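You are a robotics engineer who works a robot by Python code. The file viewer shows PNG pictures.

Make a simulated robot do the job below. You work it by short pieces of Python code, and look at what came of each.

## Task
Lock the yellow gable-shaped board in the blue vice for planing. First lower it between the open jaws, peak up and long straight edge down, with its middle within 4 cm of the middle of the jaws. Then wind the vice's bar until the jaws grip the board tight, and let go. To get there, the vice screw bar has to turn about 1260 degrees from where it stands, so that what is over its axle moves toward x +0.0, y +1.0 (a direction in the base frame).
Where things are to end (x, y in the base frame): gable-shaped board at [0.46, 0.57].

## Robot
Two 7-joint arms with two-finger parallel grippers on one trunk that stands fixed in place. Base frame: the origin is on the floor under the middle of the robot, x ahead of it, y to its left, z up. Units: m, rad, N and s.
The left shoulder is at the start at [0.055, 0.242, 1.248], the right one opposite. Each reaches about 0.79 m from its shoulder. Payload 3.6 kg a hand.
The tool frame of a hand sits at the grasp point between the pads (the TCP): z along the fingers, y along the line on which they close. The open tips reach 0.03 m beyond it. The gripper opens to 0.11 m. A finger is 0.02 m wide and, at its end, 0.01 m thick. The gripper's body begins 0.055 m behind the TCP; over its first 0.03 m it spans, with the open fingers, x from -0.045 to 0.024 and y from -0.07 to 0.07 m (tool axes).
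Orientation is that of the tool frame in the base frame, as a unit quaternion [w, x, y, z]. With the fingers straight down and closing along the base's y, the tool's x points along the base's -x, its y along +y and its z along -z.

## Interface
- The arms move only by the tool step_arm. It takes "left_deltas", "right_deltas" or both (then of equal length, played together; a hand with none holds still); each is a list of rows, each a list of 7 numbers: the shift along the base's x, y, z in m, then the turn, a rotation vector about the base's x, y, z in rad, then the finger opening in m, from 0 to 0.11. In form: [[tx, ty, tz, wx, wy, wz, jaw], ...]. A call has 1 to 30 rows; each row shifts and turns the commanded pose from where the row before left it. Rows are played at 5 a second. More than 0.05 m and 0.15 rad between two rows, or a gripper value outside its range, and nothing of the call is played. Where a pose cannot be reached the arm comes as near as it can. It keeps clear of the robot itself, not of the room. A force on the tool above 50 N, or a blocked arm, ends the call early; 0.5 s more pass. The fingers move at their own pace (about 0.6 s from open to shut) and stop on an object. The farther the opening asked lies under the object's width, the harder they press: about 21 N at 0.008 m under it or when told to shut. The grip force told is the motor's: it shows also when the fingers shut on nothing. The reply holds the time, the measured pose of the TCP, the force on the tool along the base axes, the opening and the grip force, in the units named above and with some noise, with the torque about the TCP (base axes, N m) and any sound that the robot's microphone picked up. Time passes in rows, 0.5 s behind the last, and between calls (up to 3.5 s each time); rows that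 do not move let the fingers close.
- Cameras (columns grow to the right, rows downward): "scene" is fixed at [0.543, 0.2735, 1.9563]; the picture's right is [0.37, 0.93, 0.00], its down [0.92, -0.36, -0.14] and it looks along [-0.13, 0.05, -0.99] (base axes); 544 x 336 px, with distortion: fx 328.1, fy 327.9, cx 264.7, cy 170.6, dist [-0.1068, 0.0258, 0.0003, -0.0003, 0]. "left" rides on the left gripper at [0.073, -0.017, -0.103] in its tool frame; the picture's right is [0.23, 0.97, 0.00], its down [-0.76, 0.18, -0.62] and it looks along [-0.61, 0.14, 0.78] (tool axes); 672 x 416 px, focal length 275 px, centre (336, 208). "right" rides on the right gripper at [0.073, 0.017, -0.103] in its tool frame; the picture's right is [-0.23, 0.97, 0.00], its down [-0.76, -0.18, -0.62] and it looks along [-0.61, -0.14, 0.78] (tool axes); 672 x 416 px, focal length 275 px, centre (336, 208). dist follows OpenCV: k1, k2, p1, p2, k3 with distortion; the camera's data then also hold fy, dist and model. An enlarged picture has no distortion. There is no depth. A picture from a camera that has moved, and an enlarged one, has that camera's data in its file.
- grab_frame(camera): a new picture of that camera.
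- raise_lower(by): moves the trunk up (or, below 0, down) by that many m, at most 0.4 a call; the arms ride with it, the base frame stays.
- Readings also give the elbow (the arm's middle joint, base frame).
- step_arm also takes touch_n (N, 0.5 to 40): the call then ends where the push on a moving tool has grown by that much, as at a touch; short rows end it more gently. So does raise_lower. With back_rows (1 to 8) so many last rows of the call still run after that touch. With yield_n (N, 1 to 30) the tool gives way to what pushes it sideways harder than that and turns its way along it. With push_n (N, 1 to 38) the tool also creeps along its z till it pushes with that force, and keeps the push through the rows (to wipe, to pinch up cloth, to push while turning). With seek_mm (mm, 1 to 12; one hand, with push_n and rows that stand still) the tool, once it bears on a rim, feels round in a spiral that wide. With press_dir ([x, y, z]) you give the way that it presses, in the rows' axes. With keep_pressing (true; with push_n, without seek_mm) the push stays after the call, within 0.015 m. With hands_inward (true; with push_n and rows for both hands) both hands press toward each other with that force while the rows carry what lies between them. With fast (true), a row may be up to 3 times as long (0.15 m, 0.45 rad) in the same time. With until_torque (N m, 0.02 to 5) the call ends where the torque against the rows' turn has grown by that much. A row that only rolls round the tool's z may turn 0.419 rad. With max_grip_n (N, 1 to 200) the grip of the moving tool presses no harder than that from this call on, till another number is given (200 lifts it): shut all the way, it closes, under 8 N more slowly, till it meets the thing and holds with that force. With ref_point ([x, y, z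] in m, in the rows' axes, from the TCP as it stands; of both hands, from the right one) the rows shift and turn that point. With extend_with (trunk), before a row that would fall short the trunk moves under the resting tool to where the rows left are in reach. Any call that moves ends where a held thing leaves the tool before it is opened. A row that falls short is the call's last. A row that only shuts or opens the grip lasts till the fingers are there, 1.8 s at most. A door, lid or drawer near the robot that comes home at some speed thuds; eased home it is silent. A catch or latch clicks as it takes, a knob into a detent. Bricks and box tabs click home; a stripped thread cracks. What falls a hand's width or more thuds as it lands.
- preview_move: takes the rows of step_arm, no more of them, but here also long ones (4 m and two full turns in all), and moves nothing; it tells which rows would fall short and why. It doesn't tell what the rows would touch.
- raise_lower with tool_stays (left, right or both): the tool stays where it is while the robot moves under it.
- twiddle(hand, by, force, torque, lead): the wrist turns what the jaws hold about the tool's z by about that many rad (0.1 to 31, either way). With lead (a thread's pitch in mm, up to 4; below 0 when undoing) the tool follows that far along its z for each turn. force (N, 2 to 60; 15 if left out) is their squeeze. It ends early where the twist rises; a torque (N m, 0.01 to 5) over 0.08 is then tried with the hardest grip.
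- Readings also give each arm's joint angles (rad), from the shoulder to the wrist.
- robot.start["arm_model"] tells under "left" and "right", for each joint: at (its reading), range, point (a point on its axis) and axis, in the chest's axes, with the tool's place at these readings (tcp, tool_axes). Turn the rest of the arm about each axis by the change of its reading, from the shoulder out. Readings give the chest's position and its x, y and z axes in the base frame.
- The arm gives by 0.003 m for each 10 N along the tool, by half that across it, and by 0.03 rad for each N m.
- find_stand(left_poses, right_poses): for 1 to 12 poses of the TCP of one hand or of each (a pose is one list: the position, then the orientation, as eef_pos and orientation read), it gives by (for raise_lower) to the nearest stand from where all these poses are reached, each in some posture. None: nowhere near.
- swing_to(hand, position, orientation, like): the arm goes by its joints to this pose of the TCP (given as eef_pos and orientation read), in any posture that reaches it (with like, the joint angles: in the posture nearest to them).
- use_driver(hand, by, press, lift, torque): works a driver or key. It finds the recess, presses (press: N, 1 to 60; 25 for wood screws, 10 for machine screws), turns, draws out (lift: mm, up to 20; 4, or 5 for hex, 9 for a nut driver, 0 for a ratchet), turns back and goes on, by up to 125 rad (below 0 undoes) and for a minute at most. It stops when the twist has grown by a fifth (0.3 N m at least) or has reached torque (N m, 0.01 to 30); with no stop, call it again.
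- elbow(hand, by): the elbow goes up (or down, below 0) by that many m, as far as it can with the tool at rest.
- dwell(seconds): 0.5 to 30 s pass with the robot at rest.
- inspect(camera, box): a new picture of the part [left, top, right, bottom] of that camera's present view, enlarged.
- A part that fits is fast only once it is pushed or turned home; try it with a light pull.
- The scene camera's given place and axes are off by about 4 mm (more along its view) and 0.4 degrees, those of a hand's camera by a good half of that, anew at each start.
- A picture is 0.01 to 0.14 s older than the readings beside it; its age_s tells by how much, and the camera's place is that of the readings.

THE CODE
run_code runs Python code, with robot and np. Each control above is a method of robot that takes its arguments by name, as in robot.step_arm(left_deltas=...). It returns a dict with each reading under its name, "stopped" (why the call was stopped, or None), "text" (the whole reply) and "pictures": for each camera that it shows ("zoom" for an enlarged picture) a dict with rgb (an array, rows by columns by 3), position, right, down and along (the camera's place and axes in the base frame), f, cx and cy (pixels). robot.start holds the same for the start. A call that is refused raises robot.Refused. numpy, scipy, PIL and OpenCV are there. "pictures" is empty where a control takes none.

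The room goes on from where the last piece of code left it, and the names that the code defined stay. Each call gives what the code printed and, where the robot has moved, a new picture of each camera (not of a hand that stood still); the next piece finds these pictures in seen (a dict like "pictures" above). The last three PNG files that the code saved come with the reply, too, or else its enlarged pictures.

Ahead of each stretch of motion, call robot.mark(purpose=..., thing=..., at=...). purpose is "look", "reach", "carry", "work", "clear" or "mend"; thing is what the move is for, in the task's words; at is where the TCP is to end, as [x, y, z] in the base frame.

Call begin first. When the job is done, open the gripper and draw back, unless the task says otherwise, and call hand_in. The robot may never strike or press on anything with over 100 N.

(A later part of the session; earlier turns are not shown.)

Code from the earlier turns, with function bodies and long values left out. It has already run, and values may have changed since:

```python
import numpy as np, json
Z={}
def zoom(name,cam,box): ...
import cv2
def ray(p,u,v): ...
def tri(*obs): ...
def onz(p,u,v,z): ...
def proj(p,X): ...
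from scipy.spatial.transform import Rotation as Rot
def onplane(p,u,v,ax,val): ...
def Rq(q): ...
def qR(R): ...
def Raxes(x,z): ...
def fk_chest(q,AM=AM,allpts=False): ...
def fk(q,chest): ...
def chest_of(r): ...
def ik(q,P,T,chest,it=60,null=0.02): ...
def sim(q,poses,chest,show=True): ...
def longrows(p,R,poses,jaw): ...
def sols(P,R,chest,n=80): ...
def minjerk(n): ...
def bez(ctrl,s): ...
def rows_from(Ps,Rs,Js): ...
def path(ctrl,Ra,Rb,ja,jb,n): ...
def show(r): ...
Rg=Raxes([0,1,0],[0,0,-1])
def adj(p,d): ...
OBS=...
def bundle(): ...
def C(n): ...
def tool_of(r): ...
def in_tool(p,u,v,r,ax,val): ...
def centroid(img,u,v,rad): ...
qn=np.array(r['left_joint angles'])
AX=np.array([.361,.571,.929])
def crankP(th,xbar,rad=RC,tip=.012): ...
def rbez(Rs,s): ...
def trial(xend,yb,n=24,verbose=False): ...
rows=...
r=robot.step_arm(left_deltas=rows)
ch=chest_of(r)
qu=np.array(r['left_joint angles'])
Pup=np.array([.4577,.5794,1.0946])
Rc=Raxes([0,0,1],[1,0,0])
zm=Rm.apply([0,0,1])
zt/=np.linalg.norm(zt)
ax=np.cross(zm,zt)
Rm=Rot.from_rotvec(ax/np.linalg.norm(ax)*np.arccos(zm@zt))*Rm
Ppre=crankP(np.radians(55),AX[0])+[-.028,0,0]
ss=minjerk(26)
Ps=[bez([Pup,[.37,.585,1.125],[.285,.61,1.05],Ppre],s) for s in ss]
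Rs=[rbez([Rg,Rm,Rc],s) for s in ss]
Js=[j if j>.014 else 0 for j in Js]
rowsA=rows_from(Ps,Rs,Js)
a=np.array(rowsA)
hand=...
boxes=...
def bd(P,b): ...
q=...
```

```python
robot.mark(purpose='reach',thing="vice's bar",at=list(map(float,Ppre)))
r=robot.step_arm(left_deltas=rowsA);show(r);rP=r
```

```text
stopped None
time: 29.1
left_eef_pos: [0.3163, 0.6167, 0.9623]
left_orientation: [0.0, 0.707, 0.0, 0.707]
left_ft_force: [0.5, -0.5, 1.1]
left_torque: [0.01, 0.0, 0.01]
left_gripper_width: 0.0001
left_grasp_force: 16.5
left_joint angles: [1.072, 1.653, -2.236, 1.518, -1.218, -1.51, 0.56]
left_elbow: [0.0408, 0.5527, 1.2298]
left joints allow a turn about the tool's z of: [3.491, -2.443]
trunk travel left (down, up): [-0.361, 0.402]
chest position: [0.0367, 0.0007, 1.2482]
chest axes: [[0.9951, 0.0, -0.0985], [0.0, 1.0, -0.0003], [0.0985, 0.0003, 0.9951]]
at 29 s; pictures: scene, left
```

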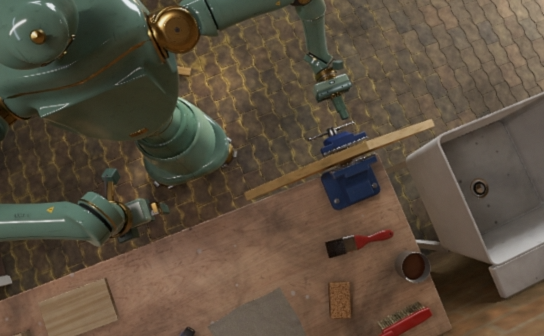

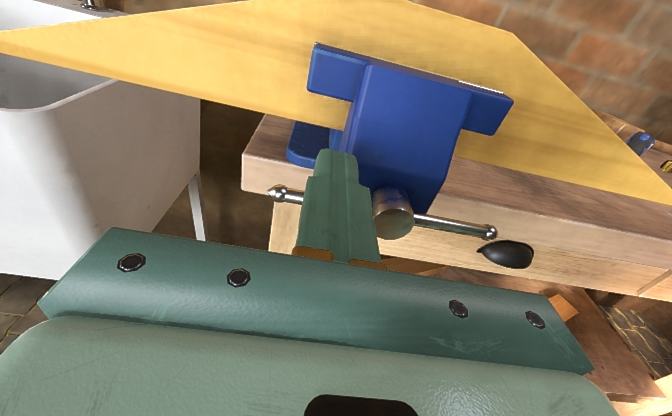

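```python
Z['l_5']=seen['left']
print([onplane(C('l_5'),u,v,0,.445) for u,v in ((513,33),(440,10),(250,0),(0,30),(0,54),(200,98),(560,181),(668,203),(660,173))])
zoom('l_bar','left',[255,135,515,275])
zoom('l_top','left',[380,0,672,220])
zoom('s_in','scene',[235,95,460,215]);
```

```text
[array([0.445 , 0.507 , 1.0402]), array([0.445 , 0.5639, 1.0406]), array([0.445 , 0.6906, 1.0168]), array([0.445 , 0.8625, 0.9594]), array([0.445 , 0.8703, 0.9422]), array([0.445 , 0.7279, 0.9427]), array([0.445 , 0.3839, 0.9401]), array([0.445 , 0.2522, 0.9422]), array([0.445 , 0.2953, 0.9701])]
l_bar (416, 672, 3) 710.9 209.4 215.8
l_top (416, 672, 3) 520.1 36.7 393.3
s_in (333, 544, 3) 762.7 69.4 204.5
at 29 s; pictures: 081_zoom.png, 082_zoom.png, 083_zoom.png
```

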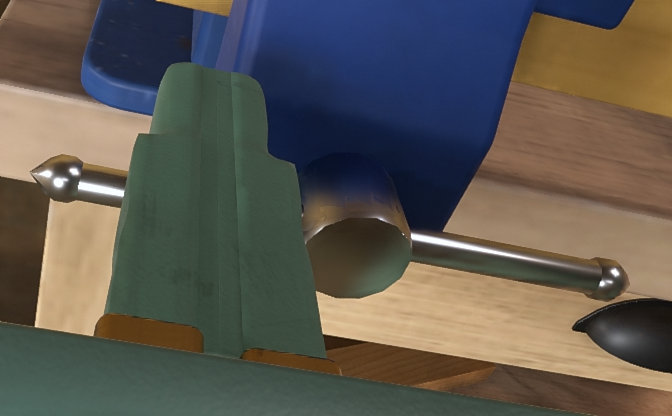

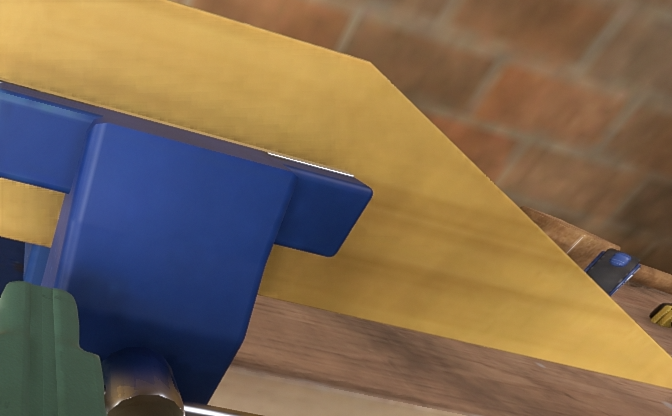

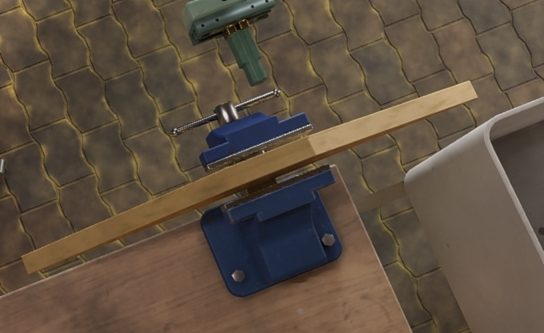

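```python
print('A',tri((Z['l_bar'],606,278),(Z['l_v2'],128.5,393),(Z['l_v4'],132.5,373),(Z['l_vice'],127,105)))
print('B',tri((Z['l_bar'],63,178),(Z['l_vice'],558,206)))
OBS['ballA']+= [('l_bar',606,278),('l_v4',132.5,373)];OBS['ballB'].append(('l_bar',63,178))
OBS['hub']=[('l_bar',358,258),('l_vice',364,127)]
OBS['movI2'].append(('l_v4',347,40))
D,X=bundle()
print(onplane(Z['l_bar'],606,278,0,.361),onplane(Z['l_bar'],63,178,0,.361),onplane(Z['l_bar'],358,258,0,.349))
print('body front',onz(C('l_v4'),157,200,.948),'bar',onz(C('l_v4'),106,140,.927),onz(C('l_v4'),134,140,.927))
print('tip corners',[in_tool(Z['l_bar'],u,v,r,0,.01) for u,v in ((195,64),(232,71),(160,90),(265,105),(150,133),(268,153),(137,134),(294,164))])
```

```text
A (array([0.36  , 0.4943, 0.9283]), [0.0031, 0.0015, 0.0016, 0.0022])
B (array([0.3623, 0.6494, 0.9251]), [0.0018, 0.0018])
cost 14.637955622877485
[[-0.0015 -0.0003  0.0106  0.0053 -0.0035 -0.0014]
 [ 0.0012 -0.0013 -0.0008  0.0032 -0.0018 -0.0015]
 [-0.0004  0.0001 -0.0025  0.0004 -0.0005  0.    ]]
ballA [0.3595 0.4954 0.9281]
ballB [0.3599 0.6479 0.9275]
endN [ 0.6172 -0.0779  0.8886]
endF [ 0.6418 -0.0785  0.8878]
peakN [0.6175 0.2981 0.9783]
peakF [0.6425 0.2987 0.9791]
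fixI [0.4815 0.5003 1.0053]
fixB [0.4879 0.5003 1.0058]
movI [0.4334 0.5002 1.0056]
movB [0.4273 0.5001 1.005 ]
movI2 [0.4335 0.6427 1.005 ]
spot1 [0.7906 0.267  0.8811]
spot2 [0.8172 0.3044 0.8831]
paper [0.7565 0.2345 0.8817]
spot0 [0.701  0.1112 0.8809]
hub [0.349  0.5711 0.9278]
[0.361  0.4939 0.9242] [0.361  0.6482 0.9243] [0.349  0.5712 0.9252]
body front [0.3774 0.5812 0.948 ] bar [0.3539 0.5898 0.927 ] [0.3633 0.592  0.927 ]
tip corners [array([ 0.01  , -0.0074,  0.0254]), array([0.01  , 0.0001, 0.0257]), array([ 0.01  , -0.0137,  0.0122]), array([0.01  , 0.0062, 0.0147]), array([ 0.01  , -0.0146, -0.0027]), array([ 0.01  ,  0.0057, -0.0018]), array([ 0.01  , -0.0166, -0.0038]), array([ 0.01  ,  0.0101, -0.0036])]
at 29 s; pictures: none, as the robot has not moved
```

```python
AX=np.array([.360,.5712,.9267]);RC=.056;PITCH=.0064
def cp(thdeg):
    turned=max(0,thdeg+16-90)
    return np.array([AX[0]+.011-.0275+PITCH*turned/360,AX[1]+RC*np.sin(np.radians(thdeg)),AX[2]+RC*np.cos(np.radians(thdeg))])
ths=[60,67,76,88,104]+list(np.arange(124,405,20))+[419,429,434]
Ps=[Ppre]+[Ppre+(cp(56)-Ppre)*s for s in (.2,.6,.92)]+[cp(t) for t in ths]
rows=rows_from(Ps,[Rc]*len(Ps),[0]*len(Ps));print(len(rows))
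pv=robot.preview_move(left_deltas=rows)['text'];print(pv)
if pv.startswith('every'):
    robot.mark(purpose='work',thing="vice's bar",at=list(map(float,Ps[-1])))
    r=robot.step_arm(left_deltas=rows);show(r);TH=ths[-1];print(Ps[-1])
```

```text
26
every row is in reach
stopped None
time: 34.6
left_eef_pos: [0.351, 0.6252, 0.9434]
left_orientation: [0.0, 0.707, 0.0, 0.707]
left_ft_force: [-0.6, -0.9, 2.0]
left_torque: [-0.01, 0.0, -0.05]
left_gripper_width: 0.0001
left_grasp_force: 16.0
left_joint angles: [0.836, 1.531, -1.995, 1.384, -1.169, -1.494, 0.592]
left_elbow: [0.0705, 0.5527, 1.2105]
left joints allow a turn about the tool's z of: [3.491, -2.269]
trunk travel left (down, up): [-0.361, 0.402]
chest position: [0.0354, 0.0001, 1.2476]
chest axes: [[0.9951, 0.0002, -0.0984], [-0.0002, 1.0, -0.0002], [0.0984, 0.0002, 0.9951]]
[0.3499     0.62503065 0.94213569]
at 35 s; pictures: scene, left
```

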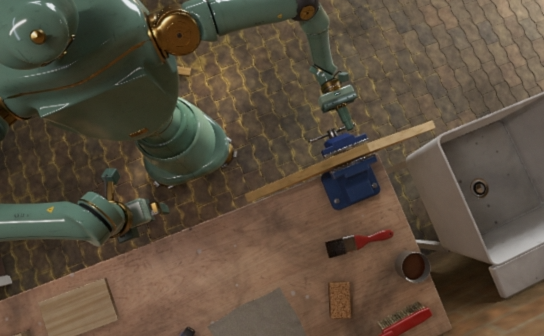

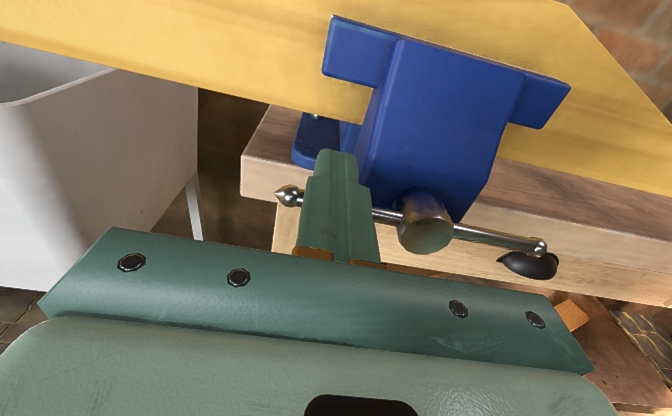

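```python
Z['l_6']=seen['left']
print(onz(Z['l_6'],289,195,.9255),onz(Z['l_6'],538,247,.9255))
zoom('s_vice1','scene',[300,115,385,167])
zoom('s_in1','scene',[235,95,460,215]);
```

```text
[0.3667 0.6476 0.9255] [0.3611 0.4988 0.9255]
s_vice1 (333, 544, 3) 2049.3 -221.1 354.5
s_in1 (333, 544, 3) 762.7 69.4 204.5
at 35 s; pictures: 087_zoom.png, 088_zoom.png
```

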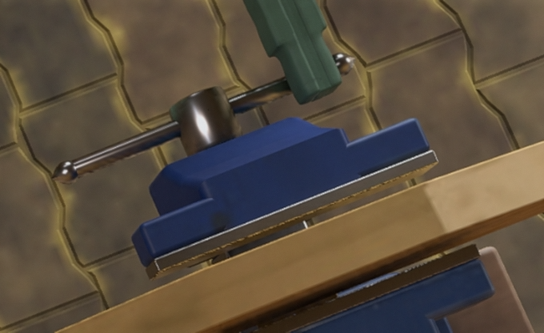

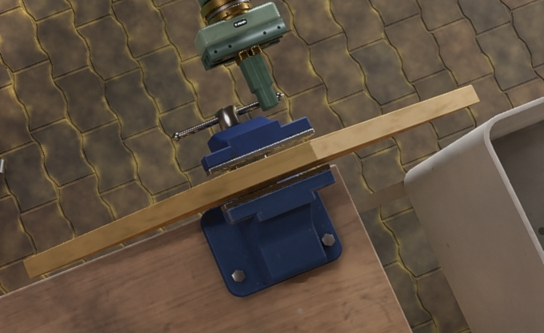

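```python
def shift(a,b,box,m=45):
    x0,y0,x1,y1=box;A=cv2.cvtColor(Z[a]['rgb'],cv2.COLOR_RGB2GRAY);B=cv2.cvtColor(Z[b]['rgb'],cv2.COLOR_RGB2GRAY)
    R=cv2.matchTemplate(B,A[y0:y1,x0:x1],cv2.TM_CCOEFF_NORMED);_,v,_,l=cv2.minMaxLoc(R);return l[0]-x0,l[1]-y0,v
du,dv,v=shift('s_vice','s_vice1',(135,175,230,250));print(du,dv,v)
adv=onz(C('s_vice'),180+du,215+dv,1.005)-onz(C('s_vice'),180,215,1.005);print(adv)
assert .005<adv[0]<.0072
P_now=cp(TH);PITCH=float(adv[0])
ths=[442,458]+list(np.linspace(480,1130,26))+[1146,1154]
Ps=[P_now]+[cp(t) for t in ths]
rows=rows_from(Ps,[Rc]*len(Ps),[0]*len(Ps));print(len(rows))
pv=robot.preview_move(left_deltas=rows)['text'];print(pv)
if pv.startswith('every'):
    robot.mark(purpose='work',thing="vice's bar",at=list(map(float,Ps[-1])))
    r=robot.step_arm(left_deltas=rows);show(r);TH=ths[-1];print(Ps[-1])
    zoom('s_vice3','scene',[300,115,385,167]);zoom('s_in3','scene',[235,95,460,215])
```

```text
4 12 0.8628047704696655
[ 0.0059 -0.0005  0.    ]
30
every row is in reach
stopped None
time: 41.1
left_eef_pos: [0.3612, 0.6255, 0.9435]
left_orientation: [0.001, 0.705, -0.001, 0.709]
left_ft_force: [0.1, -0.1, 1.7]
left_torque: [-0.01, -0.05, 0.04]
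left_gripper_width: 0.0001
left_grasp_force: 15.9
left_joint angles: [0.895, 1.513, -2.03, 1.363, -1.176, -1.47, 0.59]
left_elbow: [0.0774, 0.5528, 1.2063]
left joints allow a turn about the tool's z of: [3.491, -2.269]
trunk travel left (down, up): [-0.361, 0.402]
chest position: [0.0355, 0.0001, 1.2475]
chest axes: [[0.9951, 0.0002, -0.0986], [-0.0002, 1.0, -0.0001], [0.0986, 0.0002, 0.9951]]
[0.3612     0.62503065 0.94213569]
s_vice3 (333, 544, 3) 2049.3 -221.1 354.5
s_in3 (333, 544, 3) 762.7 69.4 204.5
at 41 s; pictures: scene, left, 091_zoom.png, 092_zoom.png
```

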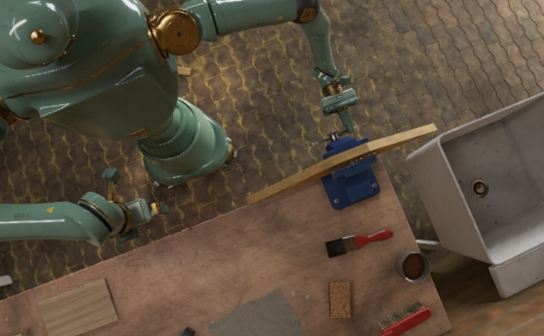

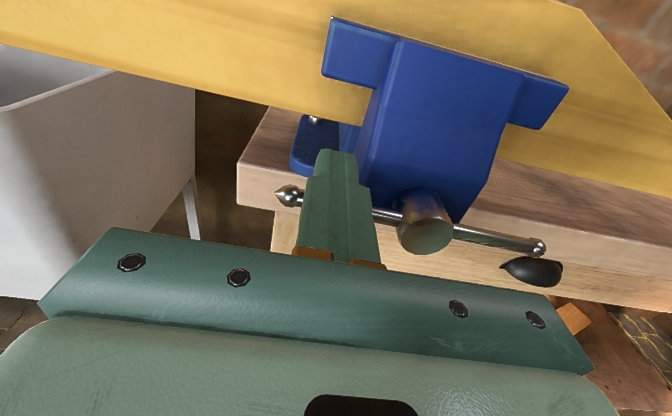

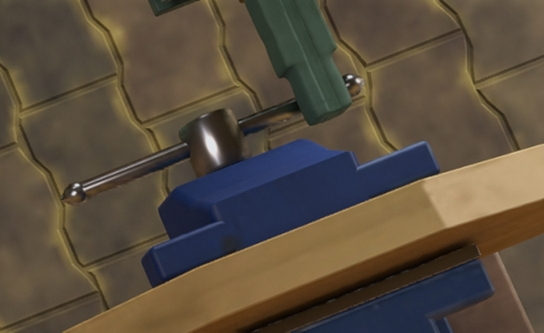

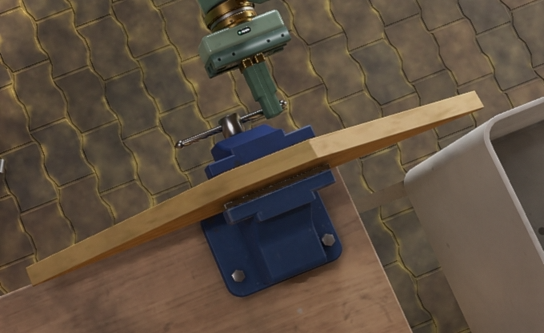

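```python
ths=list(np.linspace(TH+10,TH+300,30))
Ps=[cp(TH)]+[cp(t) for t in ths]
rows=rows_from(Ps,[Rc]*len(Ps),[0]*len(Ps))
robot.mark(purpose='work',thing="vice's bar",at=list(map(float,cp(1335))))
r=robot.step_arm(left_deltas=rows,touch_n=15);show(r)
def ang(r):
    p=np.array(r['left_eef_pos']);th=np.arctan2(p[1]-AX[1],p[2]-AX[2]);F=np.array(r.get('left_mean force',r['left_ft_force']))
    rad=np.hypot(p[1]-AX[1],p[2]-AX[2]);Ft=-(F[1]*np.cos(th)-F[2]*np.sin(th));Fr=F[1]*np.sin(th)+F[2]*np.cos(th)
    print('angle',np.degrees(th)%360,'radius',rad,'Ft',Ft,'Fr',Fr,'Fx',F[0],'torque',Ft*rad);return np.degrees(th)%360
a=ang(r)
zoom('s_vice4','scene',[300,115,385,167]);zoom('s_in4','scene',[235,95,460,215]);
```

```text
stopped stopped in row 22 (left hand): the force on the tool changed by as much as was asked; the commanded pose now lies on the row's line, as far along as the tool got
time: 50.1
left_eef_pos: [0.3643, 0.5162, 0.9363]
left_orientation: [0.001, 0.707, 0.002, 0.707]
left_ft_force: [0.2, 0.3, -1.5]
left_torque: [-0.03, 0.05, -0.02]
left_gripper_width: 0.0001
left_grasp_force: 16.0
left_joint angles: [0.932, 1.513, -2.059, 1.745, -1.037, -1.471, 0.188]
left_elbow: [0.0769, 0.551, 1.2078]
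left joints allow a turn about the tool's z of: [3.142, -2.793]
trunk travel left (down, up): [-0.362, 0.401]
chest position: [0.0358, 0.0, 1.2482]
chest axes: [[0.9952, -0.0001, -0.098], [0.0001, 1.0, -0.0005], [0.098, 0.0005, 0.9952]]
stopped in row 22 (left hand): the force on the tool changed by as much as was asked; the commanded pose now lies on the row's line, as far along as the tool got
angle 279.900973904765 radius 0.055831532309260565 Ft 1.4260758518854728 Fr -0.5534506885614319 Fx 0.2 torque 0.07962000000000007
s_vice4 (333, 544, 3) 2049.3 -221.1 354.5
s_in4 (333, 544, 3) 762.7 69.4 204.5
at 50 s; pictures: scene, left, 095_zoom.png, 096_zoom.png
```

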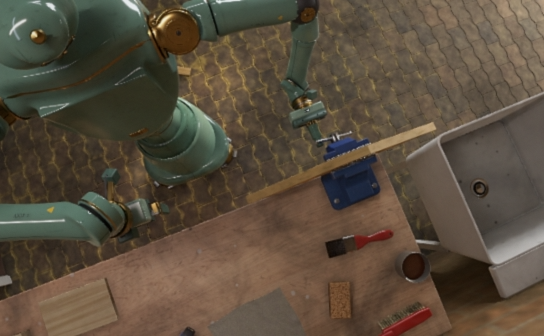

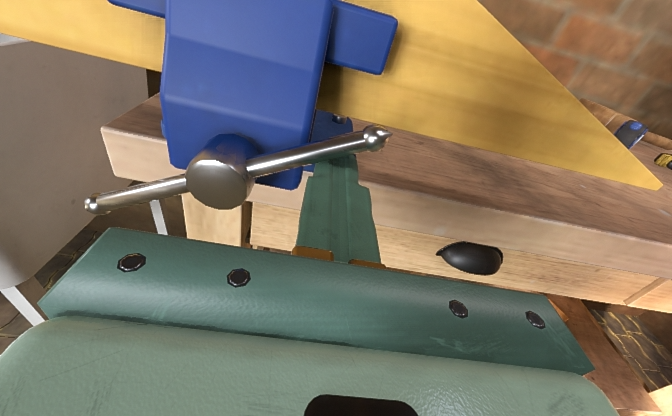

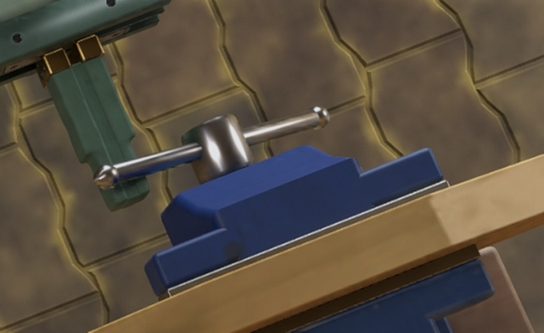

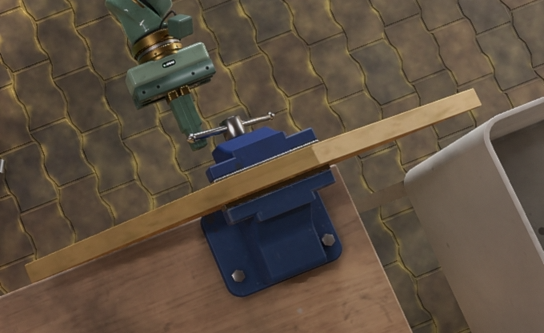

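```python
Z['l_7']=seen['left']
def barang(p,A,B,x=.381):
    a=onplane(p,*A,0,x);b=onplane(p,*B,0,x);d=a-b;return np.degrees(np.arctan2(d[1],d[2]))%360,(a+b)/2
print(barang(Z['l_7'],(375,138),(95,204)))
TH=1080+a
ths=list(np.linspace(TH+1.5,TH+45,30))
Ps=[cp(TH)]+[cp(t) for t in ths]
rows=rows_from(Ps,[Rc]*len(Ps),[0]*len(Ps))
robot.mark(purpose='work',thing="vice's bar",at=list(map(float,cp(TH+20))))
r=robot.step_arm(left_deltas=rows,touch_n=34);show(r);a=ang(r)
```

```text
(np.float64(297.9011536479718), array([0.381 , 0.5728, 0.9247]))
stopped stopped in row 14 (left hand): the force on the tool changed by as much as was asked; the commanded pose now lies on the row's line, as far along as the tool got
time: 53.4
left_eef_pos: [0.3647, 0.5183, 0.9433]
left_orientation: [0.01, 0.72, 0.003, 0.694]
left_ft_force: [0.9, -0.9, -8.9]
left_torque: [-0.1, 0.16, -0.04]
left_gripper_width: 0.0001
left_grasp_force: 16.1
left_joint angles: [0.939, 1.56, -2.035, 1.782, -1.089, -1.381, 0.171]
left_elbow: [0.0699, 0.5527, 1.2162]
left joints allow a turn about the tool's z of: [3.142, -2.793]
trunk travel left (down, up): [-0.362, 0.401]
chest position: [0.0363, 0.0021, 1.2481]
chest axes: [[0.9951, 0.0, -0.0989], [-0.0001, 1.0, -0.0009], [0.0989, 0.0009, 0.9951]]
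stopped in row 14 (left hand): the force on the tool changed by as much as was asked; the commanded pose now lies on the row's line, as far along as the tool got
angle 287.4218375564631 radius 0.05544339455697142 Ft 8.761187944595695 Fr -1.8059861016826968 Fx 0.9 torque 0.4857500000000006
at 53 s; pictures: scene, left
```

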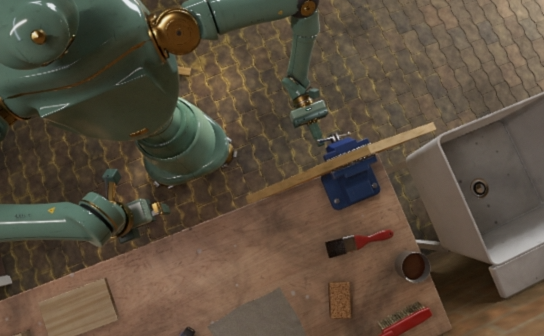

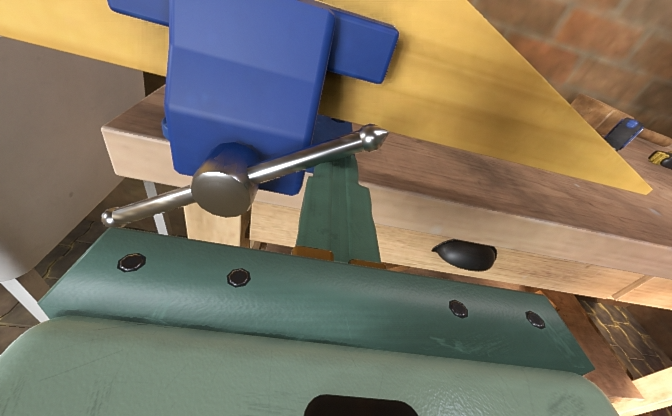

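```python
Z['l_8']=seen['left'];print(barang(Z['l_8'],(372,137),(110,217)))
pn=np.array(r['left_eef_pos']);Pe=np.array([.275,.525,.975])
ss=minjerk(10);Ps=[bez([pn,pn+[-.004,-.003,-.016],[.315,.517,.935],Pe],s) for s in ss]
Js=[0 if P[0]>.322 else min(.11,.03+(.322-P[0])*2.2) for P in Ps]
rows=rows_from(Ps,[Rc]*len(Ps),Js);print(np.round(Ps,3),np.round(Js,3))
pv=robot.preview_move(left_deltas=rows)['text'];print(pv)
if pv.startswith('every'):
    robot.mark(purpose='clear',thing="vice's bar",at=list(map(float,Pe)))
    r=robot.step_arm(left_deltas=rows);show(r)
    zoom('s_vice5','scene',[300,115,385,180]);zoom('s_in5','scene',[235,95,460,215])
```

```text
(np.float64(302.8175062016513), array([0.381  , 0.57225, 0.92405]))
[[0.365 0.518 0.943]
 [0.364 0.518 0.942]
 [0.362 0.518 0.939]
 [0.357 0.517 0.936]
 [0.347 0.517 0.936]
 [0.333 0.518 0.938]
 [0.317 0.519 0.944]
 [0.301 0.521 0.954]
 [0.288 0.523 0.964]
 [0.278 0.524 0.972]
 [0.275 0.525 0.975]] [0.    0.    0.    0.    0.    0.    0.04  0.076 0.106 0.11  0.11 ]
every row is in reach
stopped None
time: 56.2
left_eef_pos: [0.2735, 0.5235, 0.975]
left_orientation: [0.007, 0.717, 0.003, 0.697]
left_ft_force: [0.3, -0.5, -0.2]
left_torque: [0.04, 0.0, -0.01]
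left_gripper_width: 0.1098
left_grasp_force: 0.2
left_joint angles: [0.817, 1.758, -2.091, 1.93, -1.154, -1.58, 0.278]
left_elbow: [0.02, 0.5552, 1.2645]
left joints allow a turn about the tool's z of: [3.316, -2.793]
trunk travel left (down, up): [-0.362, 0.401]
chest position: [0.0349, 0.0005, 1.2483]
chest axes: [[0.9952, 0.0, -0.0981], [0.0, 1.0, -0.0002], [0.0981, 0.0002, 0.9952]]
s_vice5 (333, 544, 3) 1649.1 -124.8 284.5
s_in5 (333, 544, 3) 762.7 69.4 204.5
at 56 s; pictures: scene, left, 102_zoom.png, 103_zoom.png
```

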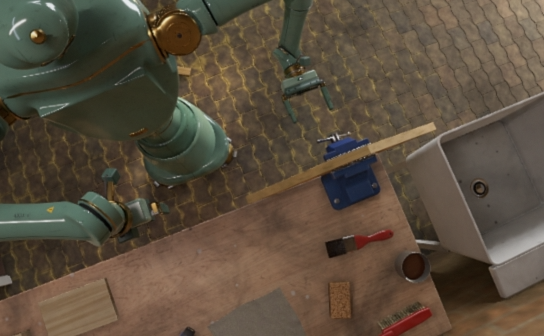

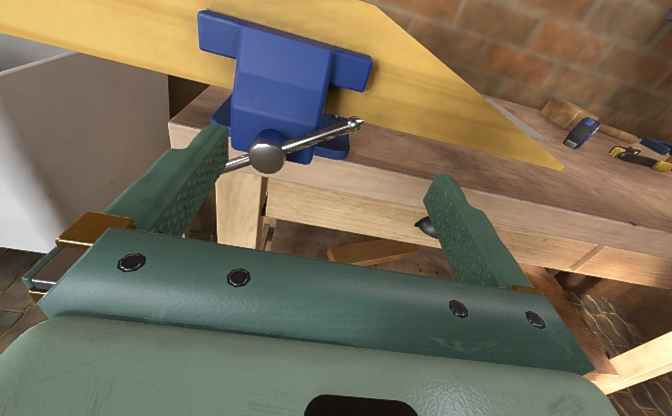

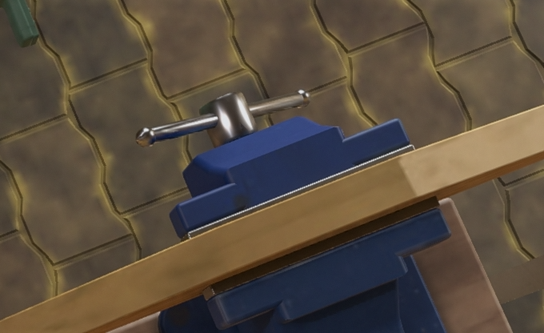

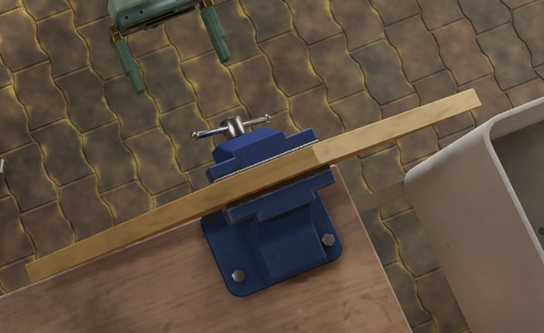

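```python
Z['l_9']=seen['left']
e1=onz(C('s_in5'),28,273,.953);e2=onz(C('s_in5'),477,97,.953);print('ends',e1,e2,'middle',(e1+e2)/2)
print('bottom edge',[onplane(C('l_9'),u,v,0,.456) for u,v in ((0,32),(168,73),(400,131),(560,169))])
print('bar',barang(Z['l_9'],(354,124),(226,165)))
```

```text
ends [0.4673 0.2404 0.953 ] [0.4685 0.8854 0.953 ] middle [0.4679 0.5629 0.953 ]
bottom edge [array([0.456 , 0.8208, 0.9438]), array([0.456 , 0.6823, 0.9439]), array([0.456 , 0.4459, 0.9425]), array([0.456 , 0.2424, 0.9437])]
bar (np.float64(302.6109470299684), array([0.381  , 0.5579 , 0.93405]))
at 56 s; pictures: none, as the robot has not moved
```

Request:
hand_in()

```text
Handed in.
```

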